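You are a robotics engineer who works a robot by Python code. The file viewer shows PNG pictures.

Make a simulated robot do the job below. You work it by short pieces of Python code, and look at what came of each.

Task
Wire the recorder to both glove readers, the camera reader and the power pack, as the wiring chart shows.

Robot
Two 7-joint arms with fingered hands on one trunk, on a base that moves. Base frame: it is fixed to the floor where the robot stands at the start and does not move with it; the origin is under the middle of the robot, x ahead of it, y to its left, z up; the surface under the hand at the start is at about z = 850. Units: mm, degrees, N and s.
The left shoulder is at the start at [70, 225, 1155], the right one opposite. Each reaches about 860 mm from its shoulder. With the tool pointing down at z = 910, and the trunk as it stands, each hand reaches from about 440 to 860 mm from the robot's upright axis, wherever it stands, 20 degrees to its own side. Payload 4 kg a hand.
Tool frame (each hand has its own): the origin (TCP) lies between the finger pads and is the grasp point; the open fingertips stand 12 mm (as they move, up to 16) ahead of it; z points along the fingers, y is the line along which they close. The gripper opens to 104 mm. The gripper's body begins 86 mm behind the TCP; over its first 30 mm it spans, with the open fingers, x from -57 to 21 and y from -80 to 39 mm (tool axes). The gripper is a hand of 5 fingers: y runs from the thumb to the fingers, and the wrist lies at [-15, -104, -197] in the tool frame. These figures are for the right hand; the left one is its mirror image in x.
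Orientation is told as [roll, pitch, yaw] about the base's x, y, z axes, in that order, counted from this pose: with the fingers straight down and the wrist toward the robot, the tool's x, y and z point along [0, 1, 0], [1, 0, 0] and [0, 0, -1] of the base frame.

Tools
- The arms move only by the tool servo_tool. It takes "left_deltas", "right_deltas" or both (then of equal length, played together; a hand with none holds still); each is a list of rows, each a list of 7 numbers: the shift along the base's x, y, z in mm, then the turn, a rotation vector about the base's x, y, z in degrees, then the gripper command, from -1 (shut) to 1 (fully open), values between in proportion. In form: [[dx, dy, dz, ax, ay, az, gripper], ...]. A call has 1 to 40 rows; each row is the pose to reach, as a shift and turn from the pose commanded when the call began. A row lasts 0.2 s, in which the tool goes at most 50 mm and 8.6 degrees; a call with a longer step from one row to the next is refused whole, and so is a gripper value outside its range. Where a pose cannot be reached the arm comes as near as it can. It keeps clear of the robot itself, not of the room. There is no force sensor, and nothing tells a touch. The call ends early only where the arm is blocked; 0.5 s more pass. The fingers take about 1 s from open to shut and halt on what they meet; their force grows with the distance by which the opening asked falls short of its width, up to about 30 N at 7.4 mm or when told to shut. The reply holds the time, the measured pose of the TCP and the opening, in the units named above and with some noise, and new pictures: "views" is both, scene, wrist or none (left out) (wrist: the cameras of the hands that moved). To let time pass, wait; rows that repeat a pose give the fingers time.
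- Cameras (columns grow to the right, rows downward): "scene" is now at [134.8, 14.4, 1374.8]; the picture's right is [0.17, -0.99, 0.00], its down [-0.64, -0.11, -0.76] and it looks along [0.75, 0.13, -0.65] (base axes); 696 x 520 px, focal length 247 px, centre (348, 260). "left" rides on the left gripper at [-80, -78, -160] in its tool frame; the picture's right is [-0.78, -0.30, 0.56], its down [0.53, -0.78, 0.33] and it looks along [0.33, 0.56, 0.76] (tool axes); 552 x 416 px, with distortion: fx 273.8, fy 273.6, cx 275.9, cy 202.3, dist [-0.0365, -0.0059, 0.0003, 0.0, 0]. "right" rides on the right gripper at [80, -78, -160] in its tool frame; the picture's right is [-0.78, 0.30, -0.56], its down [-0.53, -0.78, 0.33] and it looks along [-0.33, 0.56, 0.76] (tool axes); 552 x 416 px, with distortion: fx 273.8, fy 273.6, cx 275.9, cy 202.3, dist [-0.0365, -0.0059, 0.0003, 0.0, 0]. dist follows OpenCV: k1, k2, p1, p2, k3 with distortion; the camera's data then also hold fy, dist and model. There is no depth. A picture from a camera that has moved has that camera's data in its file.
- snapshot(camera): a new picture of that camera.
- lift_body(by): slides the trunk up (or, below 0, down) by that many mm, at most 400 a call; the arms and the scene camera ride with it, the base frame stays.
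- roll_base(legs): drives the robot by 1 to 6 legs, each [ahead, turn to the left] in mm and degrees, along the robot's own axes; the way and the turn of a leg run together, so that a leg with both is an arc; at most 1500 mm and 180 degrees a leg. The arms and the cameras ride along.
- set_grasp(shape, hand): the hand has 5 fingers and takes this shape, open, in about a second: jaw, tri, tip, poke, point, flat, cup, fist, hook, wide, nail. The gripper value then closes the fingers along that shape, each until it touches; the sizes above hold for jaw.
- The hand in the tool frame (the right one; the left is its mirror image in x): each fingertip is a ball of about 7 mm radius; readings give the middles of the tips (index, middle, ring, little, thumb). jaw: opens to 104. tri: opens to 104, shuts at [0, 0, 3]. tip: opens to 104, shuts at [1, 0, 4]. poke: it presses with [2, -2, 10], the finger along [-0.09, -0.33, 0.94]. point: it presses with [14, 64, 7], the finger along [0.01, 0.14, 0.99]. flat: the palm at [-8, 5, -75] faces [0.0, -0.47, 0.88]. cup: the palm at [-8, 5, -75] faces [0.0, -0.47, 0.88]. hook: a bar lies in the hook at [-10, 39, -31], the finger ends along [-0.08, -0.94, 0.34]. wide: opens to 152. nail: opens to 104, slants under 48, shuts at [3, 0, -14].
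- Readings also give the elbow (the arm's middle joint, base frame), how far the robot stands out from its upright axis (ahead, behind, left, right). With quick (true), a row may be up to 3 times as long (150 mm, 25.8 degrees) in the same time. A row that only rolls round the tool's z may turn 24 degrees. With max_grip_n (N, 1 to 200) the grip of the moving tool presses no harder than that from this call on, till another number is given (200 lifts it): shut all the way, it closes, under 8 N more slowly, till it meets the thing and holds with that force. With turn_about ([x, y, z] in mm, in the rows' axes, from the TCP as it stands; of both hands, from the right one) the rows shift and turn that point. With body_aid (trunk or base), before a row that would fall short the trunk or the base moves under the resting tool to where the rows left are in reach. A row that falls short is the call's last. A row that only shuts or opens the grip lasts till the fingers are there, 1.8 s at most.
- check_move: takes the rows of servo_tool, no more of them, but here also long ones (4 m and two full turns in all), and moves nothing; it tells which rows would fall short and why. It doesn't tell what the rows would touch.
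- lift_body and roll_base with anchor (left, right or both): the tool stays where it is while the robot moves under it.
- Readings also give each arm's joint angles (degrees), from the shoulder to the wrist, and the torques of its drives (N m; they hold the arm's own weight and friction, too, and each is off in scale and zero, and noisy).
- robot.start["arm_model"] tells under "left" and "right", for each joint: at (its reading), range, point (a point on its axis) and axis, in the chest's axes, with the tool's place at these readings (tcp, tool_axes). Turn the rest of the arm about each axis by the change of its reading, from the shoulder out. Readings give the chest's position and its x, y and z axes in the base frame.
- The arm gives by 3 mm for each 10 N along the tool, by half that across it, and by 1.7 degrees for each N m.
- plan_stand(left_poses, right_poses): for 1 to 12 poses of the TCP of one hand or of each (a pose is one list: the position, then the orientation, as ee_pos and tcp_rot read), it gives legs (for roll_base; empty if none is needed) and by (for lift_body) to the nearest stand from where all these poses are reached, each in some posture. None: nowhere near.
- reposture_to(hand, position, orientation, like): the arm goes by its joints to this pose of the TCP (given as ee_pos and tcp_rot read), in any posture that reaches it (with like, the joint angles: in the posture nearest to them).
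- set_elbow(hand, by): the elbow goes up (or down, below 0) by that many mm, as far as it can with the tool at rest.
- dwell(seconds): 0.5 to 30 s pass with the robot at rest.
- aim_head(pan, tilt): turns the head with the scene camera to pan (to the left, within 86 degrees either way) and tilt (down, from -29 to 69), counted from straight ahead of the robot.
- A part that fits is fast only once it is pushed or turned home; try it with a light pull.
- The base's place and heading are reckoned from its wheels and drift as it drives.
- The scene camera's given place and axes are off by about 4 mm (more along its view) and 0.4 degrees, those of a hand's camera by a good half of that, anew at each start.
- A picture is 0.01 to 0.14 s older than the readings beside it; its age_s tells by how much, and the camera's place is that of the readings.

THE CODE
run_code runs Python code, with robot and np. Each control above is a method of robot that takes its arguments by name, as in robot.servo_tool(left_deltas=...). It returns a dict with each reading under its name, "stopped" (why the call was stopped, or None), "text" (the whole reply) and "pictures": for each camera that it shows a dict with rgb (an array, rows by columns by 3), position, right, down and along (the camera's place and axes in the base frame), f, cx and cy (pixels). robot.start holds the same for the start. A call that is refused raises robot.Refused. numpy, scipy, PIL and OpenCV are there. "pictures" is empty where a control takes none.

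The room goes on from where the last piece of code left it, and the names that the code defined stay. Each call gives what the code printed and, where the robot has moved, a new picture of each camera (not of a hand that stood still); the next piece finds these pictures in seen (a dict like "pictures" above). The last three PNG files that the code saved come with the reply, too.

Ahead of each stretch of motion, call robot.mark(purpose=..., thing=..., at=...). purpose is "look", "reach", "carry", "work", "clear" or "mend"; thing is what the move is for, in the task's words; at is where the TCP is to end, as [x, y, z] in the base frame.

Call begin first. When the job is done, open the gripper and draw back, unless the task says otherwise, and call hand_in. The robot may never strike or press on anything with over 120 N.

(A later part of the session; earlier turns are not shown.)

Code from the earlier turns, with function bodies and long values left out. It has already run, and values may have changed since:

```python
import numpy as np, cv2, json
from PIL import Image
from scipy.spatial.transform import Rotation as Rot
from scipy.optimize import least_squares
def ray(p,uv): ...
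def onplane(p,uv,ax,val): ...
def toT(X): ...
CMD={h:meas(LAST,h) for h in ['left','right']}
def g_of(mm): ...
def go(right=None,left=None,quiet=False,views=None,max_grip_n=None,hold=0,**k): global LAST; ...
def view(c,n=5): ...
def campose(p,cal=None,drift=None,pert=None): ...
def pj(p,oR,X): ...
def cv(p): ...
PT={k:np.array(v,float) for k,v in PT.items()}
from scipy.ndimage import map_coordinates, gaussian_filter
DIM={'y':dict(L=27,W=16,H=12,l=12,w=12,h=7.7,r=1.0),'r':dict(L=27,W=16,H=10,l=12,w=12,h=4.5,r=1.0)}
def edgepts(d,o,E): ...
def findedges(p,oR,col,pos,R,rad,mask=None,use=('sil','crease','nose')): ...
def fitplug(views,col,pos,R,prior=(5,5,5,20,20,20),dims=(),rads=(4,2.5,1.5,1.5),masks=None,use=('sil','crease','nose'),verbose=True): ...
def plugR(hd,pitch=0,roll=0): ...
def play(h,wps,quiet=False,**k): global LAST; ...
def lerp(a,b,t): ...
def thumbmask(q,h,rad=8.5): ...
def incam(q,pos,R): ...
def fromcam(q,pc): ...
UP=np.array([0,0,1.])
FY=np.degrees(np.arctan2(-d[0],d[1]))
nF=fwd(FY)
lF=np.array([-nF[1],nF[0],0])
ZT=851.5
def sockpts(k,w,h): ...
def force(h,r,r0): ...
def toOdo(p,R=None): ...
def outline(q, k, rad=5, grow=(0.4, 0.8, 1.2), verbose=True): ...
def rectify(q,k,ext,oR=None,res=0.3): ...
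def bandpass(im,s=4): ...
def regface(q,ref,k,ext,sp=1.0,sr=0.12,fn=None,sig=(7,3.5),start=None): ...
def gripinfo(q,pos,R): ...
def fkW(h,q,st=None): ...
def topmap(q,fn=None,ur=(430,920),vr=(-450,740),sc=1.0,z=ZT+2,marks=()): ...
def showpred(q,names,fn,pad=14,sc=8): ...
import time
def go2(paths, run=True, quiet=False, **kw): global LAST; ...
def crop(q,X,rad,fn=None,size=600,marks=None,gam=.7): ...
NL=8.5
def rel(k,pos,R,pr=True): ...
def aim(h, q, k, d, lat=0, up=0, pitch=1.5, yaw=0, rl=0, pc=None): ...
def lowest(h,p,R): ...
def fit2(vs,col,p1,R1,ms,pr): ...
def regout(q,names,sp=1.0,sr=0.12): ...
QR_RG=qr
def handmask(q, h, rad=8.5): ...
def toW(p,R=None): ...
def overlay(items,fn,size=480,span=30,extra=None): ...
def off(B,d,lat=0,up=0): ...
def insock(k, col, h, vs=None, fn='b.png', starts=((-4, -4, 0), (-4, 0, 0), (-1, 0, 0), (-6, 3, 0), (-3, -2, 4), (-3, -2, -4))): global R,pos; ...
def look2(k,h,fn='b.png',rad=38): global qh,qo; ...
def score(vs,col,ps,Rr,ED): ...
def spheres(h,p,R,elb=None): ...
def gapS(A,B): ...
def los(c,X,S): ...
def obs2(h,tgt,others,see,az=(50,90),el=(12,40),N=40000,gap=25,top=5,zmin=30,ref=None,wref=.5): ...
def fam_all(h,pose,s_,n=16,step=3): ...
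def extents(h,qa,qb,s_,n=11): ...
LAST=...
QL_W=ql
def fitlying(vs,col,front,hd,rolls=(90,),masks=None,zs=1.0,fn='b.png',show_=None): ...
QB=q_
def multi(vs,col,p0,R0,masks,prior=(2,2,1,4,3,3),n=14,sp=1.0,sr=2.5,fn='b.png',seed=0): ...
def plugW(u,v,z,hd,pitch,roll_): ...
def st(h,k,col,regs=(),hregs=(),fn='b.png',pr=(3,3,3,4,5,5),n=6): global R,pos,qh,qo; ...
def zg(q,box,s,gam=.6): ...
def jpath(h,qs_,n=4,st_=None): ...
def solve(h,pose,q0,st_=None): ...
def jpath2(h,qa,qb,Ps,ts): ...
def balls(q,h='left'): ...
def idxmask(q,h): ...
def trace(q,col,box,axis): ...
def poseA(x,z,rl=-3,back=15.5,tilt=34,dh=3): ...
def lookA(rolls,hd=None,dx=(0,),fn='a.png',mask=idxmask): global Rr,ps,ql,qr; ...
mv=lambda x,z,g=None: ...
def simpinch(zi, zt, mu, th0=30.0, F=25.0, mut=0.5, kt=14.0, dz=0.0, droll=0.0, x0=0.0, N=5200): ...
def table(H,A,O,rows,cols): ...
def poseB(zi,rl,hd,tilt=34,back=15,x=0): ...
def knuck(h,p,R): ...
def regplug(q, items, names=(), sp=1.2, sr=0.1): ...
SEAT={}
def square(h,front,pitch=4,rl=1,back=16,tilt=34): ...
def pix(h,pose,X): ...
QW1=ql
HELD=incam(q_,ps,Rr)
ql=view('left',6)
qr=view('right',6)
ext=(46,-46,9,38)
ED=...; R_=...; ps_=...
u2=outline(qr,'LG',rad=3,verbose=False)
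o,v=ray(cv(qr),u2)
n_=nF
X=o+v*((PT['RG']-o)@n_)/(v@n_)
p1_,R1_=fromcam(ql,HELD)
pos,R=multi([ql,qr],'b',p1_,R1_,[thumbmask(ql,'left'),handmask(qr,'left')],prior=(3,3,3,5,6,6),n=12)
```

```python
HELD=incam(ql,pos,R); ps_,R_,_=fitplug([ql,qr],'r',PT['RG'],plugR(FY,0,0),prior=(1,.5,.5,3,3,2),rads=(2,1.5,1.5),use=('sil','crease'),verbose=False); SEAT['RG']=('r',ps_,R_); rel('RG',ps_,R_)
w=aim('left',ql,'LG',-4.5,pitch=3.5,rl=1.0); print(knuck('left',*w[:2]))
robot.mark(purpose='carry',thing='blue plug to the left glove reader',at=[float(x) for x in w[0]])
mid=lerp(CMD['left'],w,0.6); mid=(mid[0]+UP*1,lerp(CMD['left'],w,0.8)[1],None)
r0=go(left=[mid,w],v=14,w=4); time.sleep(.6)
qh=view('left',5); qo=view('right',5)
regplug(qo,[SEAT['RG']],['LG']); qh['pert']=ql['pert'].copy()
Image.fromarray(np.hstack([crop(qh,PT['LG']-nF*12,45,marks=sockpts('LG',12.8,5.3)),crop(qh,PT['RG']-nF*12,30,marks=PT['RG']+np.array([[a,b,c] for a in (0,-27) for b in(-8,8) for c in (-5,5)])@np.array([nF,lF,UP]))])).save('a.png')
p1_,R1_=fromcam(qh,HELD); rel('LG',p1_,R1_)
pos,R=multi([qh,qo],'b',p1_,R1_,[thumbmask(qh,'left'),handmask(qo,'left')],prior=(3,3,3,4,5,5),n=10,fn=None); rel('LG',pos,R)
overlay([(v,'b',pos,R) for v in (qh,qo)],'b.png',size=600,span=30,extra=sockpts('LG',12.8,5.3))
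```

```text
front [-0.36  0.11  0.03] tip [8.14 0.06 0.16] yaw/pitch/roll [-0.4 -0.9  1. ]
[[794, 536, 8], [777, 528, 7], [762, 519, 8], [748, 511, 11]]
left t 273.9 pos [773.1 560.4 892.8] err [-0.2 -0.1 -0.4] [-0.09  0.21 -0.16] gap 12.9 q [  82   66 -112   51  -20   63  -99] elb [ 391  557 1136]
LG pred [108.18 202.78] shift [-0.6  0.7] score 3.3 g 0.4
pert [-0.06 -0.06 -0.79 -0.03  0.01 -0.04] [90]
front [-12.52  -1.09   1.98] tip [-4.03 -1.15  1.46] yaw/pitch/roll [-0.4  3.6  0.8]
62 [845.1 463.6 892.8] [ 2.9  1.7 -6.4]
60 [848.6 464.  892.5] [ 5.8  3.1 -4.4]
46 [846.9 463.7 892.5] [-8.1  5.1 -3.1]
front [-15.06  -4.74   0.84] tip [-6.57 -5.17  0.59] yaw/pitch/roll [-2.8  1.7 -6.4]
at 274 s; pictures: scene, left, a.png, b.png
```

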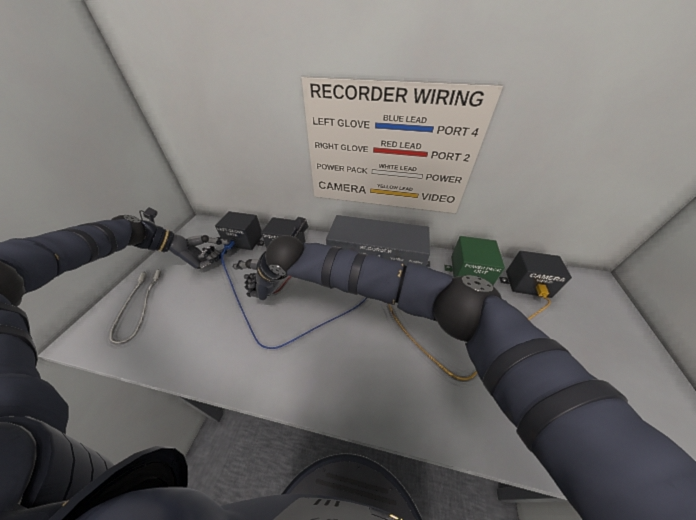

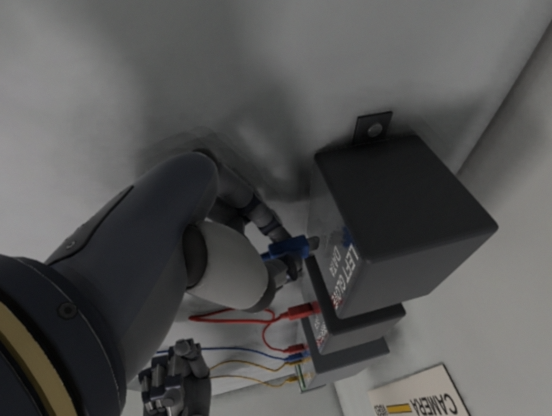

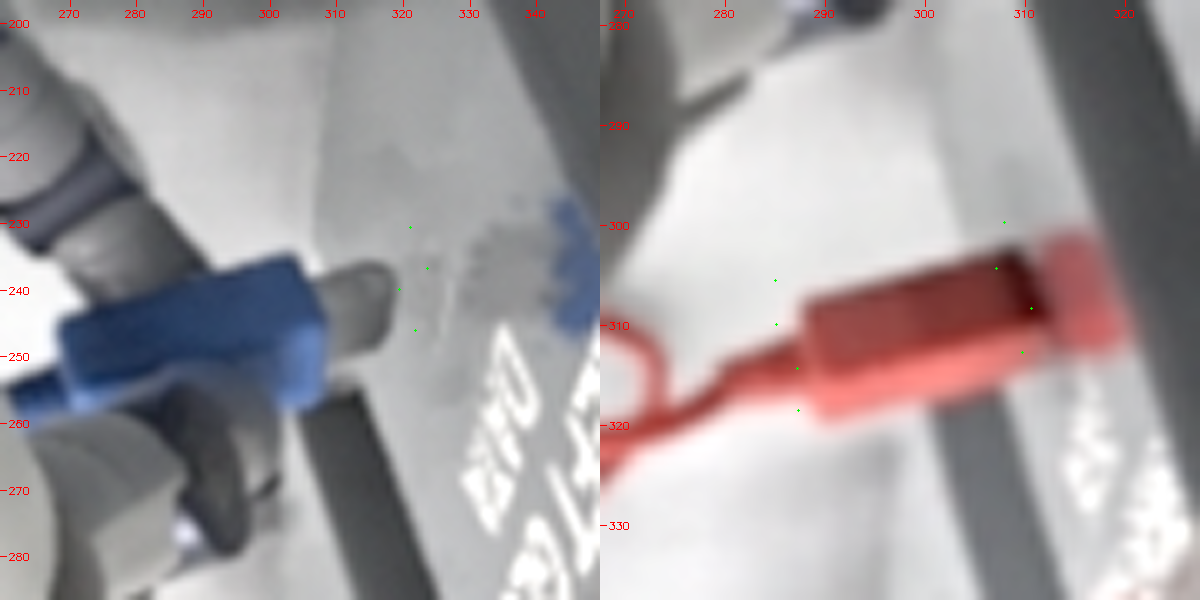

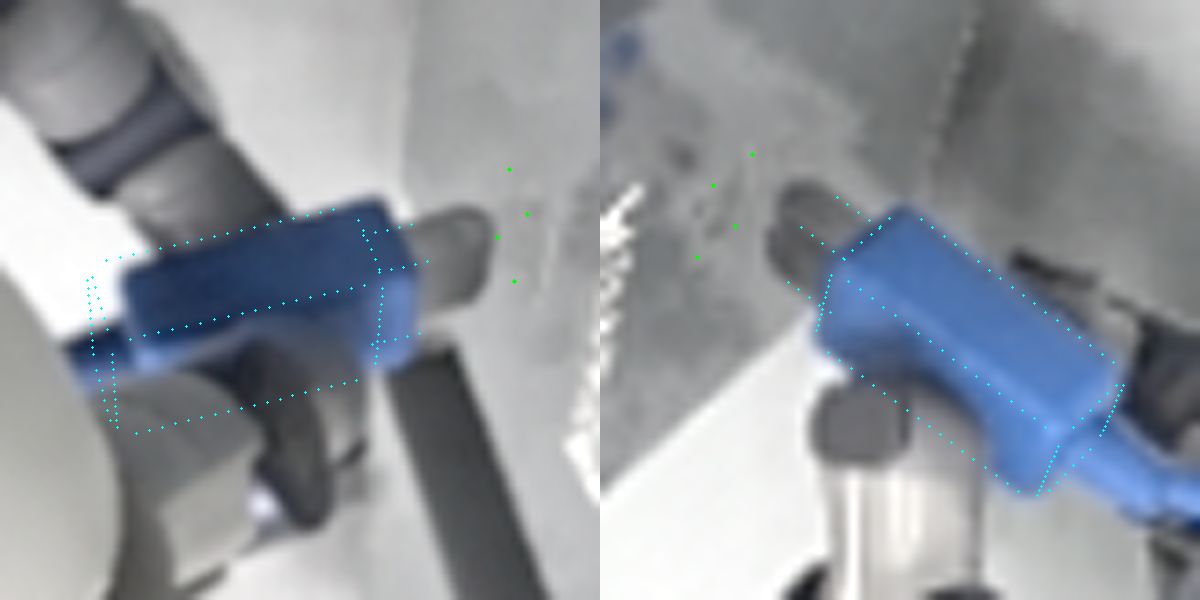

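```python
def regmix(q,faces,items,sp=1.5,sr=0.1,start=None):
    x=np.zeros(6) if start is None else start.copy()
    for s_,rad in ((8,4),(4,2.5),(3.5,1.5)):
        Ts=[bandpass(rectify(ref,k,ext),s_) for ref,k,ext in faces]
        q['pert']=x; oR=campose(q); EDs=[findedges(q,oR,col,ps_,R_,rad,None,('sil','crease') if rad<3 else ('sil',)) if rad<3 or not faces else [] for col,ps_,R_ in items]
        def f(e):
            e=e-10; oR=campose(q,pert=e); out=[e/np.r_[[sp]*3,[sr]*3]]
            for T,(ref,k,ext) in zip(Ts,faces): out.append((bandpass(rectify(q,k,ext,oR),s_)-T)[::3,::3].ravel()*np.sqrt(9*600/T.size))
            for (col,ps_,R_),ed in zip(items,EDs):
                if not ed: continue
                Y,_,_=edgepts(DIM[col],R_.T@(oR[0]-ps_),[a[0] for a in ed]); uv=pj(q,oR,Y@R_.T+ps_); out.append(np.arcsinh(((uv-np.array([a[1] for a in ed]))*np.array([a[2] for a in ed])).sum(1)/0.8))
            return np.concatenate(out)
        x=least_squares(f,x+10,diff_step=np.r_[[.01]*3,[.002]*3],max_nfev=20).x-10
    q['pert']=x; print('pert',x.round(2),'corr',[(bandpass(rectify(q,k,ext),3.5)*T).mean().round(2) for T,(ref,k,ext) in zip(Ts,faces)],[len(e) for e in EDs])
ext=(46,-46,12,38)
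regmix(qo,[(qr,'LG',ext),(qr,'RG',ext)],[SEAT['RG']])
regmix(qh,[(ql,'LG',ext)],[SEAT['RG']])
p1_,R1_=fromcam(qh,HELD); rel('LG',p1_,R1_)
pos,R=multi([qh,qo],'b',p1_,R1_,[thumbmask(qh,'left'),handmask(qo,'left')],prior=(3,3,3,4,5,5),n=10,fn=None); rel('LG',pos,R)
overlay([(v,'b',pos,R) for v in (qh,qo)],'b.png',size=600,span=30,extra=sockpts('LG',12.8,5.3)); overlay([(v,)+SEAT['RG'] for v in (qh,qo)],'a.png',size=500,span=30)
```

```text
pert [ 0.09 -0.33 -0.68  0.02  0.07 -0.03] corr [np.float32(0.97), np.float32(1.0)] [89]
pert [-0.62 -0.61 -0.96  0.11 -0.08  0.2 ] corr [np.float32(0.92)] [75]
front [-14.7    0.69   0.04] tip [-6.21  0.64 -0.48] yaw/pitch/roll [-0.4  3.5  0.9]
83 [846.1 466.9 891.2] [ 4.6  1.8 -3.4]
82 [846.1 466.8 891.2] [ 4.4  2.2 -4.1]
81 [846.1 466.8 891.2] [ 4.4  2.2 -4. ]
front [-14.03  -1.43  -0.83] tip [-5.54 -1.6  -1.1 ] yaw/pitch/roll [-1.1  1.8 -3.4]
at 274 s; pictures: b.png, a.png
```

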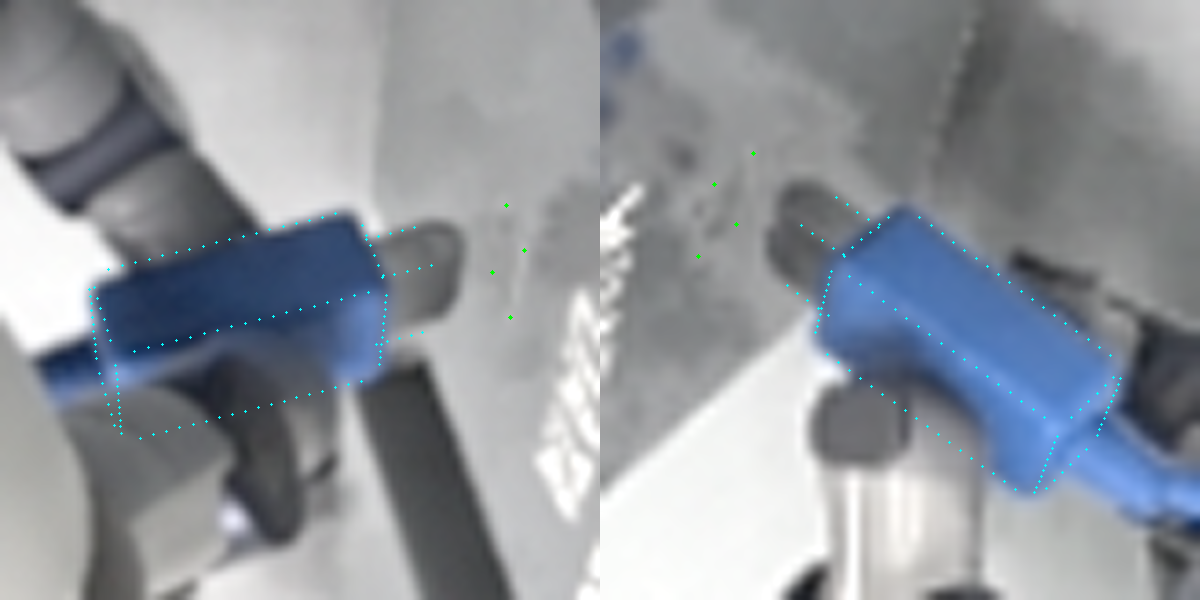

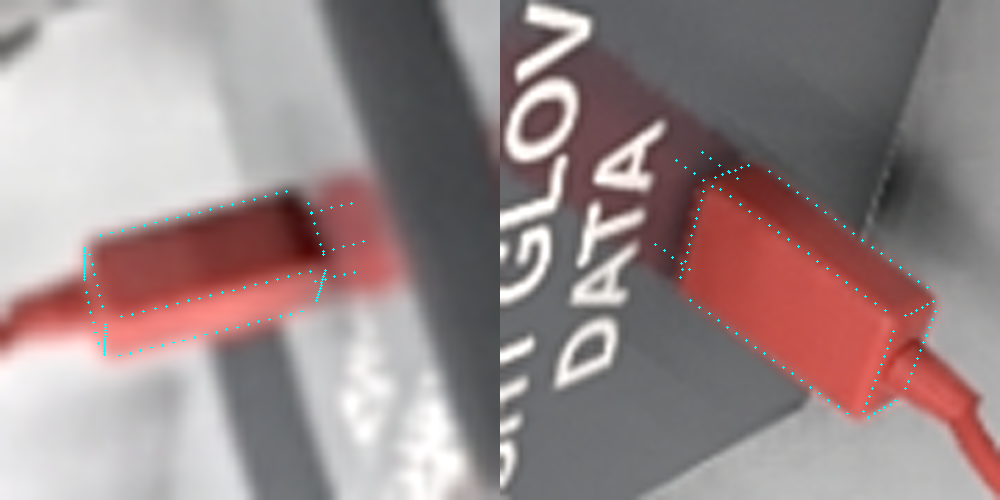

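```python
HELD=incam(qh,pos,R); B=CMD['left']
tipw=toOdo(pos+R[:,0]*NL); D=Rot.from_rotvec(np.radians(1.5)*nF).as_matrix(); B=(tipw+D@(B[0]-tipw),D@B[1])
robot.mark(purpose='work',thing='blue plug into the left glove reader',at=[float(x) for x in off(B,15)[0]])
r=play('left',[off(B,2,1.4,1.0),off(B,5.5,1.4,1.0),off(B,9,1.4,0.9)]); print(force('left',r,r0)); time.sleep(.6)
look2('LG','left')
```

```text
left t 275.0 pos [777.7 562.7 893.4] err [-4.4 -0.1 -0.8] [ 0.01  0.11 -0.11] gap 12.9 q [  82   65 -112   50  -21   63  -98] elb [ 395  553 1142] tips [-0.7, 10.2, 2.1] [-0.8, -8.7, 1.4] tq [14.2, 0.63, 6.18, -2.2, 1.01, -0.45, 0.06]
[ 4.  -0.2 -0.8]
at 275 s; pictures: scene, left, b.png
```

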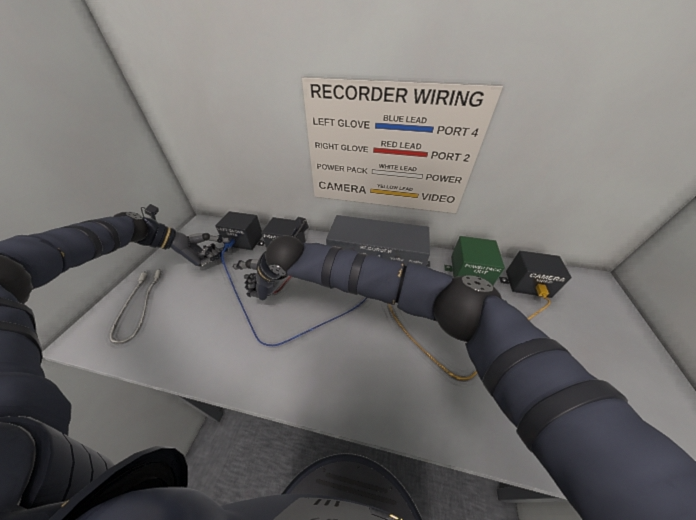

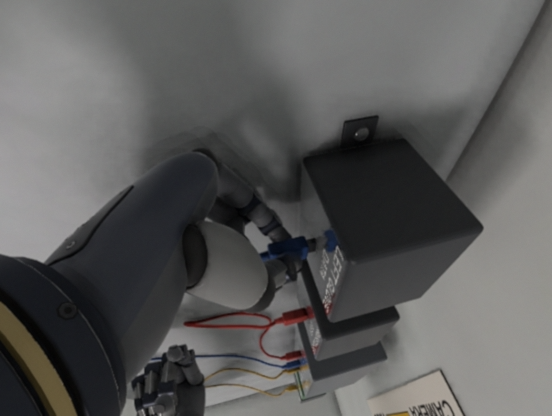

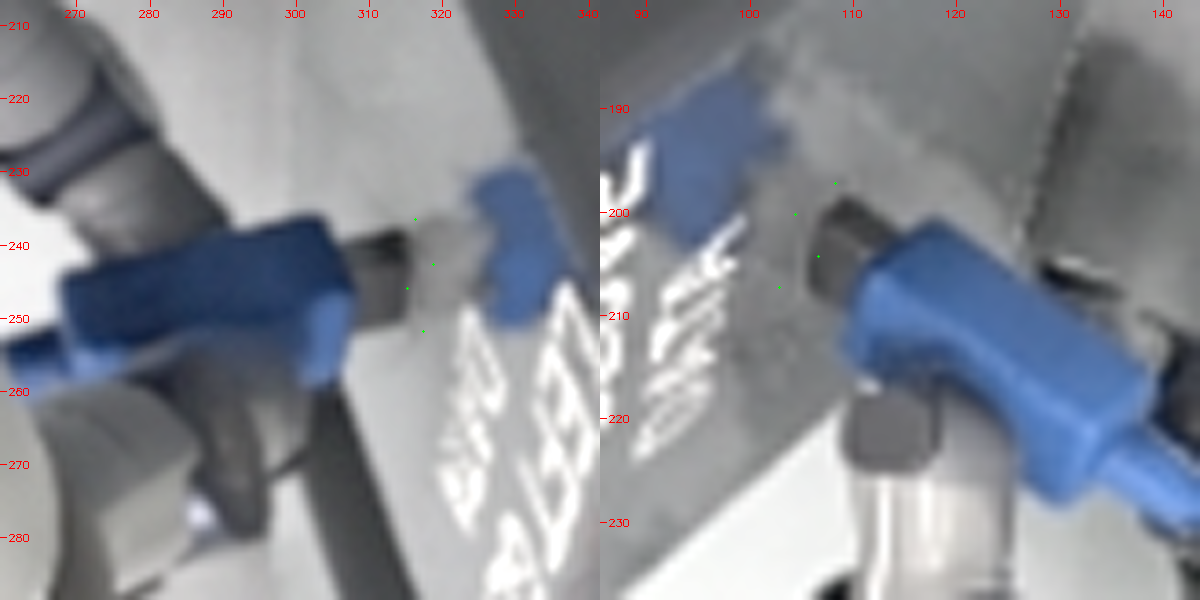

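```python
B0=CMD['left']
r=play('left',[off(B0,3.5,-.4,0.5),off(B0,7.5,-0.9,1.3),off(B0,11.5,-1.4,2.2),off(B0,15,-1.8,3.0),off(B0,17,-2.0,3.4)],max_grip_n=30); print(force('left',r,r0))
time.sleep(.6); look2('LG','left')
```

```text
left t 276.5 pos [788.9 564.2 894.2] err [-10.3   1.7  -3.4] [ 0.08  0.8  -0.38] gap 12.8 q [  82   62 -112   45  -21   65  -98] elb [ 410  546 1134] tips [-1.4, 10.6, 3.2] [2.1, -8.0, -0.4] tq [21.37, -3.72, 10.15, -3.46, 2.97, -2.46, 0.28]
[17.3 -0.7  3.7]
at 276 s; pictures: scene, left, b.png
```

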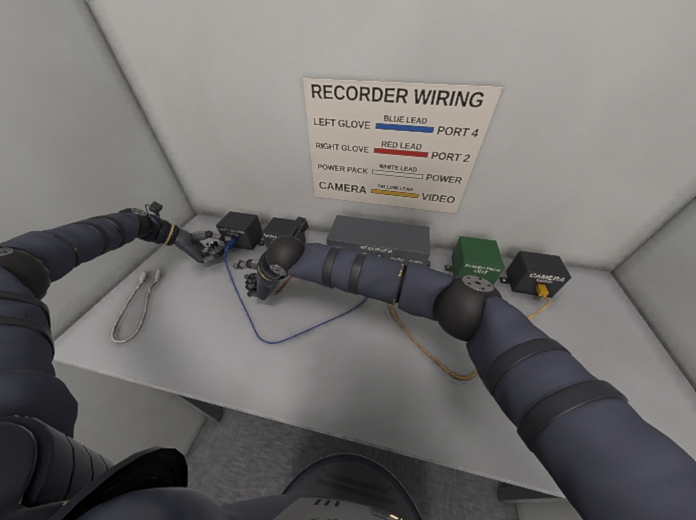

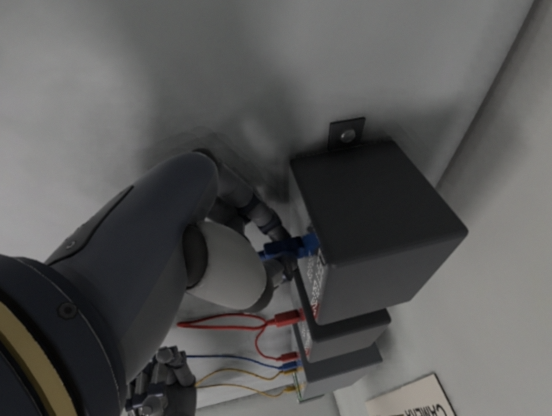

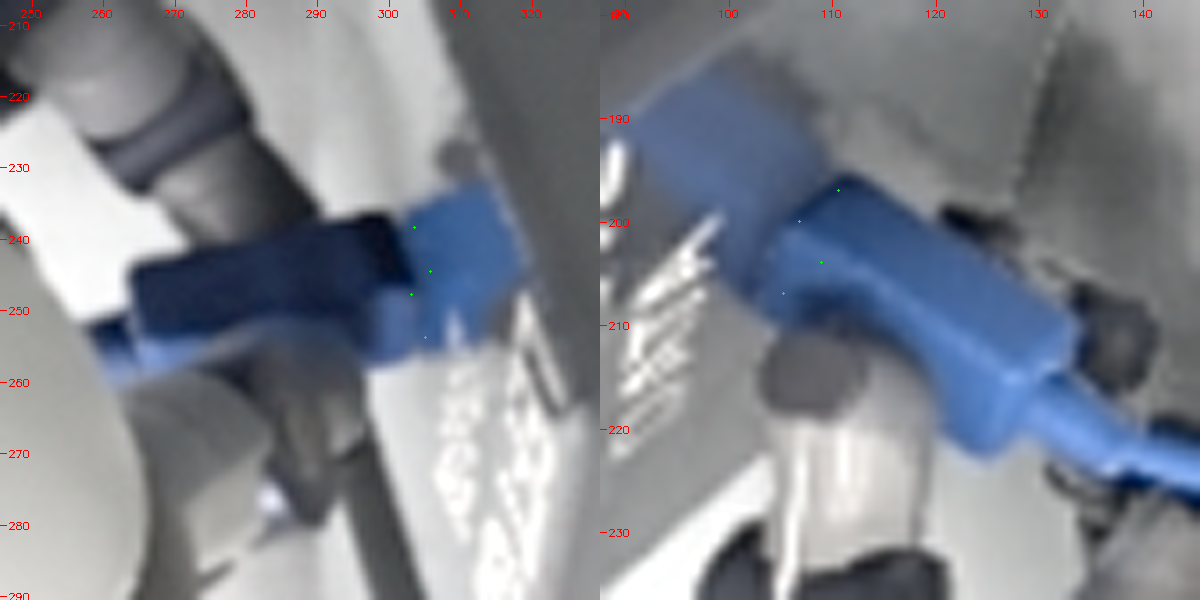

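```python
robot.mark(purpose='work',thing='light pull on the blue plug',at=[float(x) for x in off(B0,1)[0]])
r=play('left',[off(B0,10,-1.2,1.8),off(B0,4.5,-.5,.4),off(B0,0.5,0,-.5)]); print(force('left',r,r0))
time.sleep(.6); look2('LG','left',fn='c.png')
regmix(qo,[(qr,'RG',ext),(qr,'LG',(46,-46,22,38))],[SEAT['RG']])
ps_,R_,ED=fitplug([qo],'b',PT['LG'],plugR(FY,0,0),prior=(3,.3,.3,3,3,2),rads=(2.5,1.5,1.5),masks=[handmask(qo,'left')],use=('sil','crease'),verbose=False); rel('LG',ps_,R_)
Image.fromarray(np.hstack([zg(QW1,(440,225,552,335),7,.8),zg(QL_W,(360,240,460,350),7,.8)])).save('a.png')
```

```text
left t 277.5 pos [785.6 563.  893.5] err [ 3.   0.2 -0.2] [-0.05 -0.14 -0.02] gap 12.5 q [  82   65 -111   49  -21   63  -98] elb [ 397  550 1141] tips [-0.4, 10.8, 2.8] [-0.8, -8.8, 1.3] tq [11.57, 3.7, 4.14, -1.37, 0.12, 1.36, -0.24]
[-7.1 -0.3  0.2]
pert [ 1.16  1.25 -1.4   0.01  0.03  0.02] corr [np.float32(1.0), np.float32(0.94)] [87]
front [-0.52  0.11  0.05] tip [ 7.97 -0.22  0.35] yaw/pitch/roll [-2.3 -2.   6.1]
at 277 s; pictures: scene, left, c.png, a.png
```

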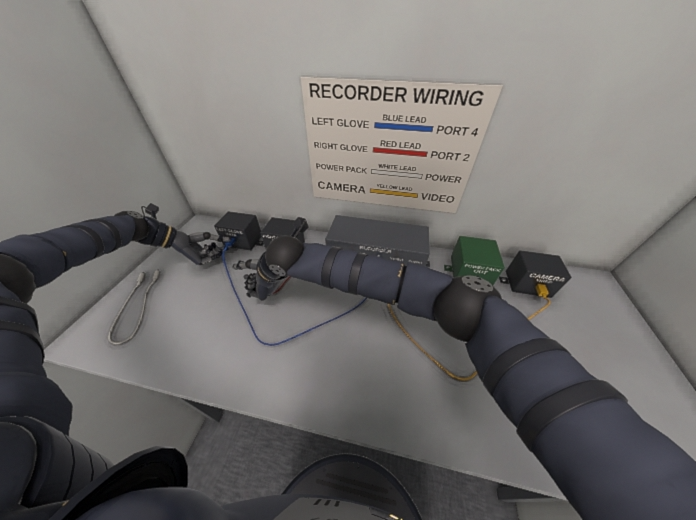

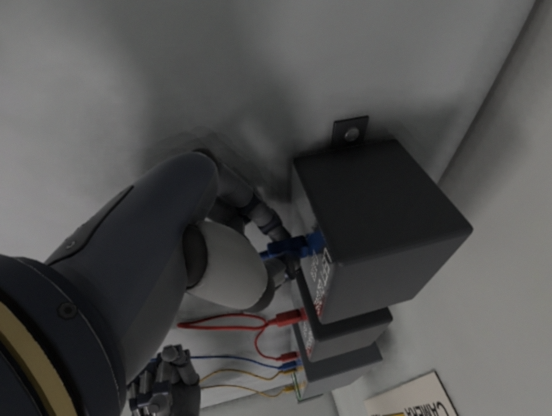

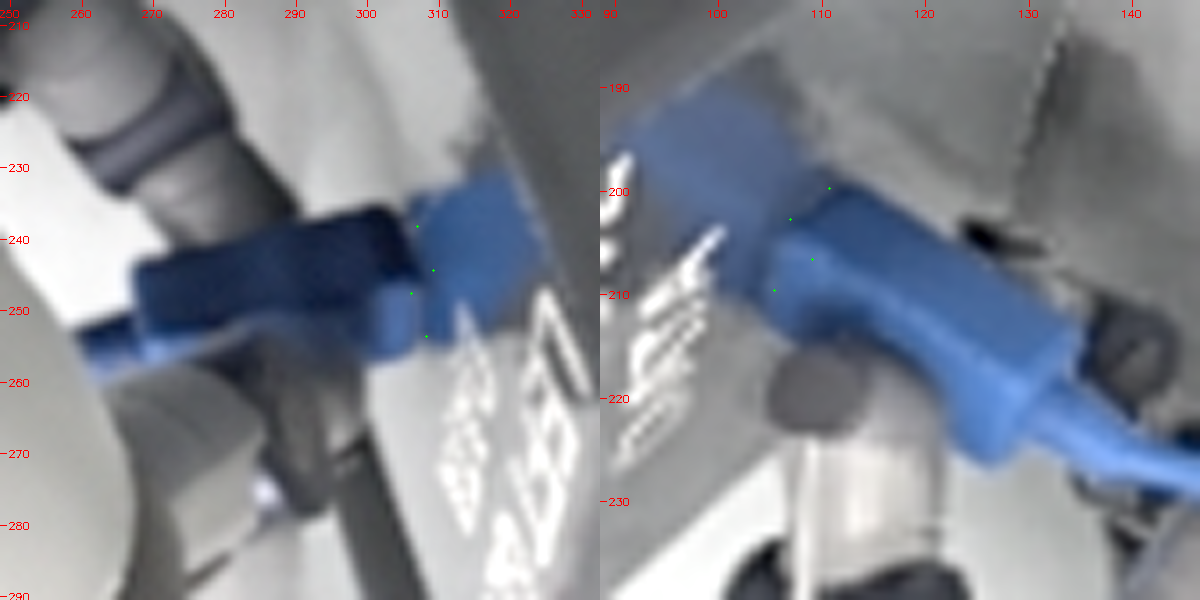

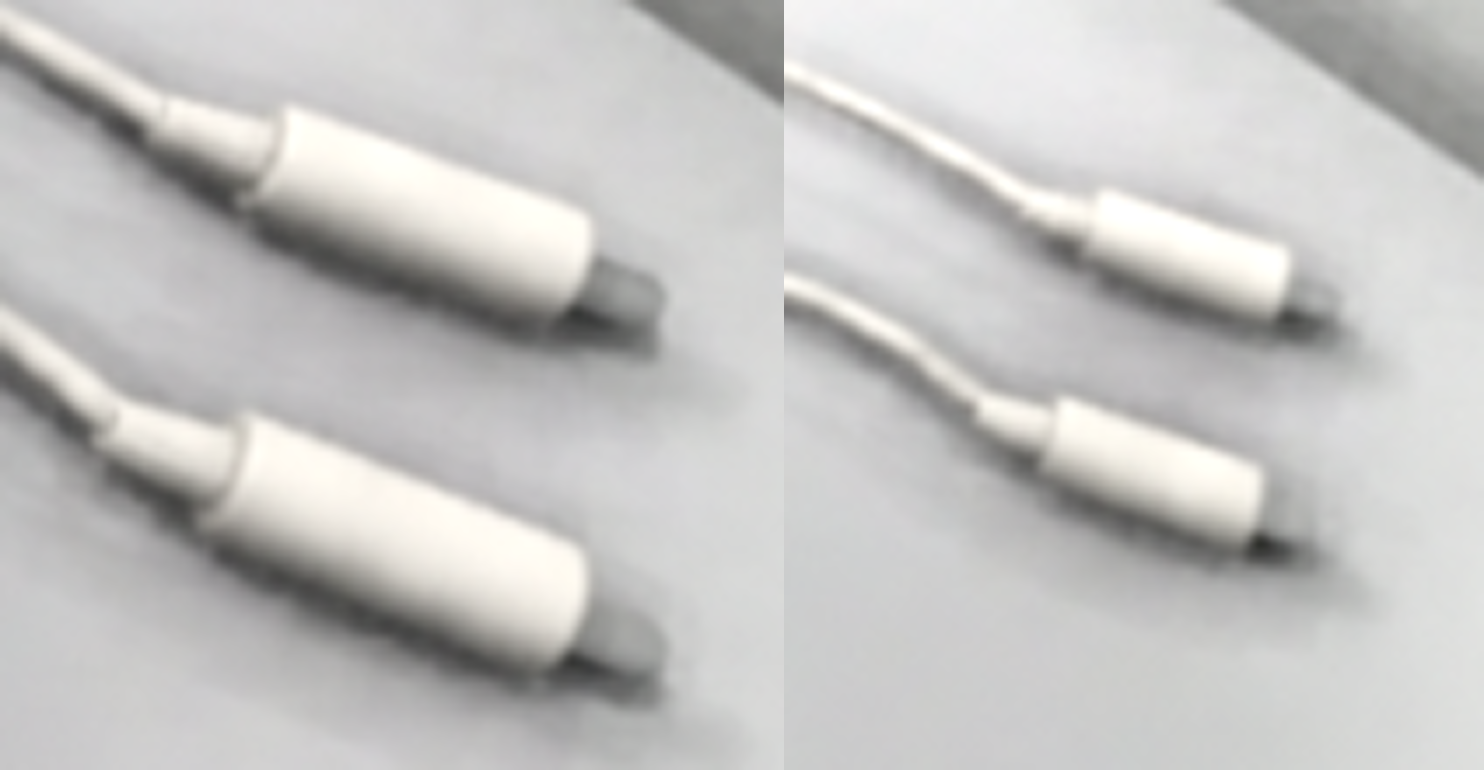

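```python
WD={'L':28.,'R':6.,'l':9.,'r':2.75}
def cylpts(o,pos,ax,d=None,spec=None):
    # outline points of the white plug seen from o; spec fixes which points are meant
    d=d or WD; w=o-(pos-ax*d['L']/2); wp=w-(w@ax)*ax; D=np.linalg.norm(wp); e1=wp/D; e2=np.cross(ax,e1); a0=np.arccos(d['R']/D)
    if spec is None:
        spec=[('s',sg,t) for sg in(-1,1) for t in np.linspace(.06,.94,16)]
        for end in (0,1):
            faces=((o-(pos-ax*d['L']*end))@ax>0)==(end==0)
            spec+=[('c',end,t) for t in np.linspace(-.7,.7,7)]
            if faces: spec+=[('f',end,t) for t in np.linspace(-.8,.8,8) if abs(t)>.45]
        spec+=[('n',sg,t) for sg in(-1,1) for t in np.linspace(.3,.8,4)]
    X=[];T=[];N=[]
    for k,a,t in spec:
        if k=='s': n=e1*np.cos(a0)+a*e2*np.sin(a0); X.append(pos-ax*d['L']*t+n*d['R']); T.append(ax); N.append(n)
        elif k=='n': X.append(pos+ax*d['l']*t+a*e2*d['r']); T.append(ax); N.append(a*e2)
        else:
            an=t*np.pi/2+(np.pi if k=='f' else 0); n=e1*np.cos(an)+e2*np.sin(an); X.append(pos-ax*d['L']*a+n*d['R']); T.append(np.cross(ax,n)); N.append(ax*(1-2*a))
    return np.array(X),np.array(T),np.array(N),spec
def cyledges(q,pos,ax,rad,mask=None,kinds='scf'):
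    oR=campose(q); X,T,N,spec=cylpts(oR[0],pos,ax); uv=pj(q,oR,X); tg=pj(q,oR,X+T*.3)-uv; tg/=np.linalg.norm(tg,axis=1)[:,None]; nr=np.c_[-tg[:,1],tg[:,0]]; nr*=np.where(((pj(q,oR,X+N*.3)-uv)*nr).sum(1)<0,-1,1)[:,None]
    if '_ll' not in q: q['_ll']=np.sqrt(q['rgbf'][...,:2].mean(2)+5)
    ss=np.arange(-rad-1,rad+1.01,.25); out=[]
    for sp_,u,n,t in zip(spec,uv,nr,tg):
        if sp_[0] not in kinds or not(3<u[0]<q['rgb'].shape[1]-4 and 3<u[1]<q['rgb'].shape[0]-4): continue
        if mask is not None and mask[int(u[1]+.5),int(u[0]+.5)]: continue
        pr=np.mean([map_coordinates(q['_ll'],(u+k*t+ss[:,None]*n).T[::-1],order=1) for k in(-.7,0,.7)],0); g=abs(pr[:-6]-pr[6:]); sc=(ss[:-6]+ss[6:])/2
        k=np.argmax(g*np.exp(-sc**2/(2*rad**2)))
        while 0<k<len(g)-1 and max(g[k-1],g[k+1])>g[k]: k+=1 if g[k+1]>g[k-1] else -1
        if k in(0,len(g)-1) or g[k]<.35: continue
        sl=slice(max(0,k-3),k+4); w=np.clip(g[sl]-.6*g[k],0,None); out.append((sp_,u+(w*sc[sl]).sum()/w.sum()*n,n))
    return out
def axis(hd,pt): return plugR(hd,pt,0)[:,0]
def fitcyl(vs,pos,hd,pt=0,prior=(3,3,3,8,8),masks=None,rads=(3,2,1.5,1.5),dims=(),kinds='scf',verbose=True):
    x0=np.r_[pos,hd,pt,[WD[k] for k in dims]]; x=x0.copy(); pr=np.r_[prior,[2]*len(dims)]
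    for rad in rads:
        ED=[cyledges(q,x[:3],axis(*x[3:5]),rad,None if masks is None else masks[i],kinds) for i,q in enumerate(vs)]
        def res(x):
            d=dict(WD); d.update(zip(dims,x[5:])); out=[(x-x0)/pr]
            for q,ed in zip(vs,ED):
                if not ed: continue
                oR=campose(q); X=cylpts(oR[0],x[:3],axis(*x[3:5]),d,[e[0] for e in ed])[0]; out.append(((pj(q,oR,X)-np.array([e[1] for e in ed]))*np.array([e[2] for e in ed])).sum(1)/.6)
            return np.concatenate(out)
        sol=least_squares(res,x,loss='cauchy'); x=sol.x; WD.update(zip(dims,x[5:]))
    sc=np.exp(-(sol.fun[len(x):]*.6/.5)**2).sum()
    if verbose: print('cyl',toT(x[:3]).round(1),x[3:].round(1),[len(e) for e in ED],'score',round(sc))
    return x[:3],x[3],x[4],ED,sc
def ovcyl(items,fn,size=600,span=32,extra=None):
    tiles=[]
    for it in items:
        q,pos,hd,pt=it[:4]; ax=axis(hd,pt); oR=campose(q); c=pos-ax*9; rad=int(span*q['f']/((c-oR[0])@oR[1][:,2])); im=crop(q,c,rad,size=size,marks=np.array([pos+ax*WD['l']]) if extra is None else np.vstack([pos+ax*WD['l'],extra])); u0=pj(q,oR,c)[0].astype(int); sc=size/2/rad
        T=lambda u:(int((u[0]-u0[0]+rad+.5)*sc),int((u[1]-u0[1]+rad+.5)*sc))
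        for u in pj(q,oR,cylpts(oR[0],pos,ax)[0]): cv2.circle(im,T(u),2,(0,160,255),-1)
        for e in (it[4] if len(it)>4 else []): cv2.circle(im,T(e[1]),1,(255,0,255),-1)
        tiles.append(im)
    Image.fromarray(np.hstack(tiles)).save(fn)
P_=lambda x,y:onplane(cv(QW1),(440+x/7,225+y/7),2,ZT+6.5)
a,b=P_(552,612),P_(225,470); print(toT(a).round(1),np.linalg.norm(a-b),toT(P_(655,650)).round(1)); hd1=np.degrees(np.arctan2(*(a-b)[1::-1]))
a2,b2=P_(560,268),P_(265,155); hd2=np.degrees(np.arctan2(*(a2-b2)[1::-1])); print(toT(a2).round(1),np.linalg.norm(a2-b2),hd1,hd2)
W1_=fitcyl([QW1,QL_W,QB],a,hd1,prior=(3,3,.3,8,1),dims=('L','R')); W2_=fitcyl([QW1,QL_W,QB],a2,hd2,prior=(3,3,.3,8,1),dims=('L','R'))
ovcyl([(QW1,*W1_[:3],W1_[3][0]),(QB,*W1_[:3],W1_[3][2])],'a.png'); ovcyl([(QW1,*W2_[:3],W2_[3][0]),(QB,*W2_[:3],W2_[3][2])],'b.png')
```

```text
[719.1 633.6 858. ] 27.46478882693879 [726.3 637.9 858. ]
[701.2 667.5 858. ] 27.429155520729644 32.14009902309877 32.42199215803883
cyl [718.6 634.4 858.2] [32.6 -0.2 27.9  5.7] [50, 50, 45] score 82
cyl [701.  668.9 858.1] [32.6 -0.3 28.2  5.4] [48, 50, 48] score 81
at 277 s; pictures: a.png, b.png
```

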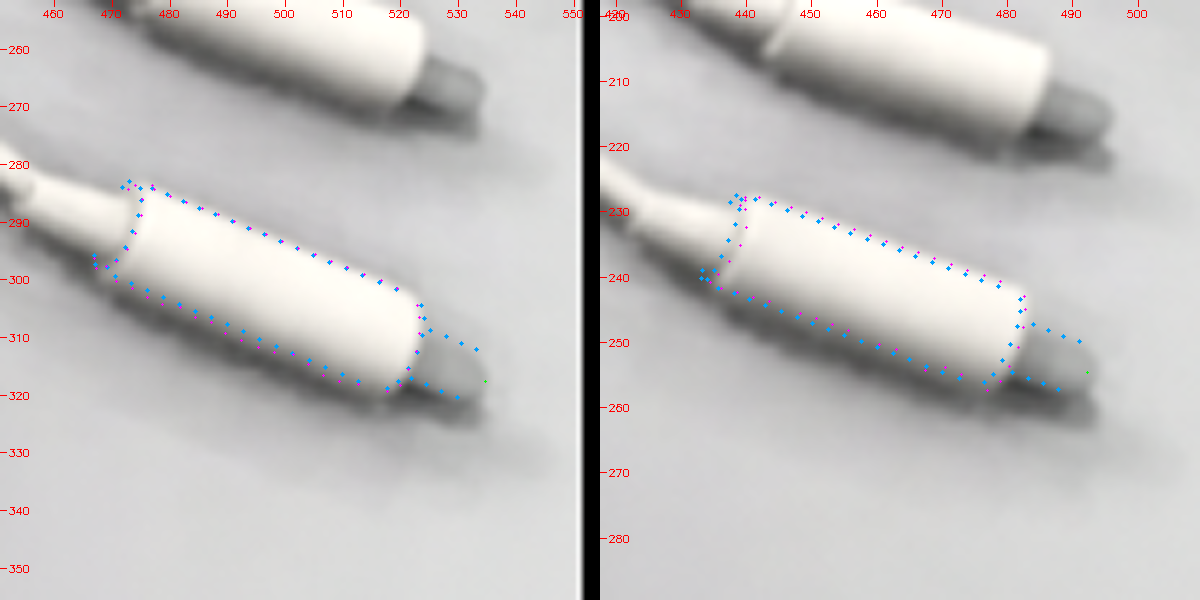

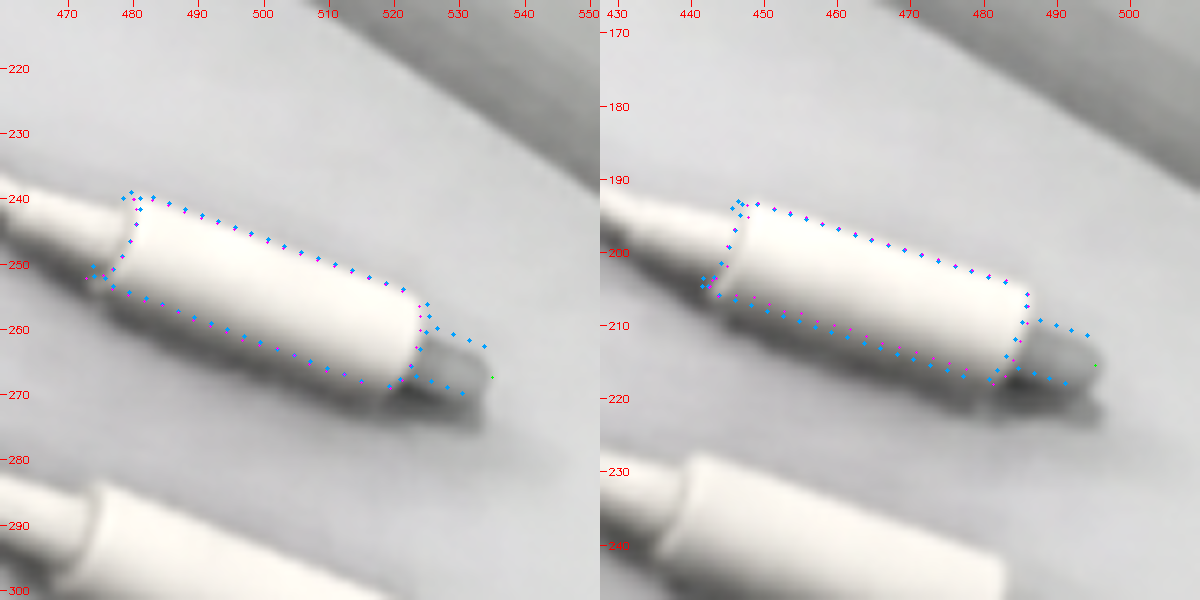

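```python
import inspect
r_pull=LAST
robot.mark(purpose='work',thing='blue plug at the left glove reader: press home again after the pull check',at=[float(x) for x in off(B0,13,-1.5,2.5)[0]])
r=play('left',[off(B0,5,-.3,0),off(B0,9,-.9,1.2),off(B0,13,-1.5,2.2),off(B0,13,-1.5,2.2),off(B0,9,-.9,1.2),off(B0,5.5,-.3,0)])
print(force('left',r,r_pull))
```

```text
left t 279.1 pos [786.  562.8 894.6] err [-1.6 -0.2  0.4] [-0.03  0.17 -0.11] gap 12.5 q [  81   64 -110   48  -21   64  -98] elb [ 405  549 1136] tips [-0.4, 10.8, 2.8] [1.2, -7.8, 0.7] tq [15.21, 0.79, 6.16, -1.74, 0.99, 0.27, -0.06]
[ 7.8 -0.8  1.2]
at 279 s; pictures: scene
```

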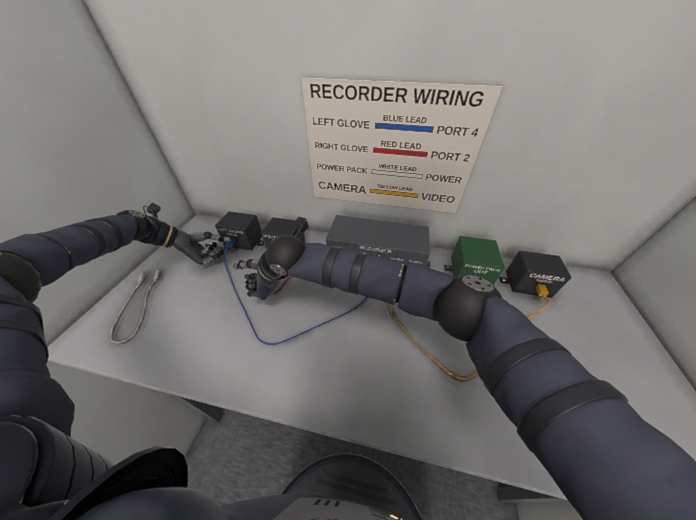

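```python
robot.mark(purpose='clear',thing='blue plug at the left glove reader',at=[float(x) for x in CMD['left'][0]])
r=play('left',[(CMD['left'][0],CMD['left'][1],g_of(24))])
import time; time.sleep(.5)
look2('LG','left'); QLG=(qh,qo)
print(QW1 if not isinstance(QW1,(dict,list,tuple)) else type(QW1))
```

```text
left t 280.4 pos [787.3 563.8 893.4] err [-0.3  0.8 -0.8] [ 0.08  0.19 -0.01] gap 23.0 q [  81   64 -110   47  -21   64  -98] elb [ 405  549 1136] tips [-1.2, 17.4, 4.4] [0.5, -18.6, 3.1] tq [13.83, 2.39, 5.25, -2.05, 0.72, 0.16, -0.06]
<class 'dict'>
at 280 s; pictures: scene, left, b.png
```

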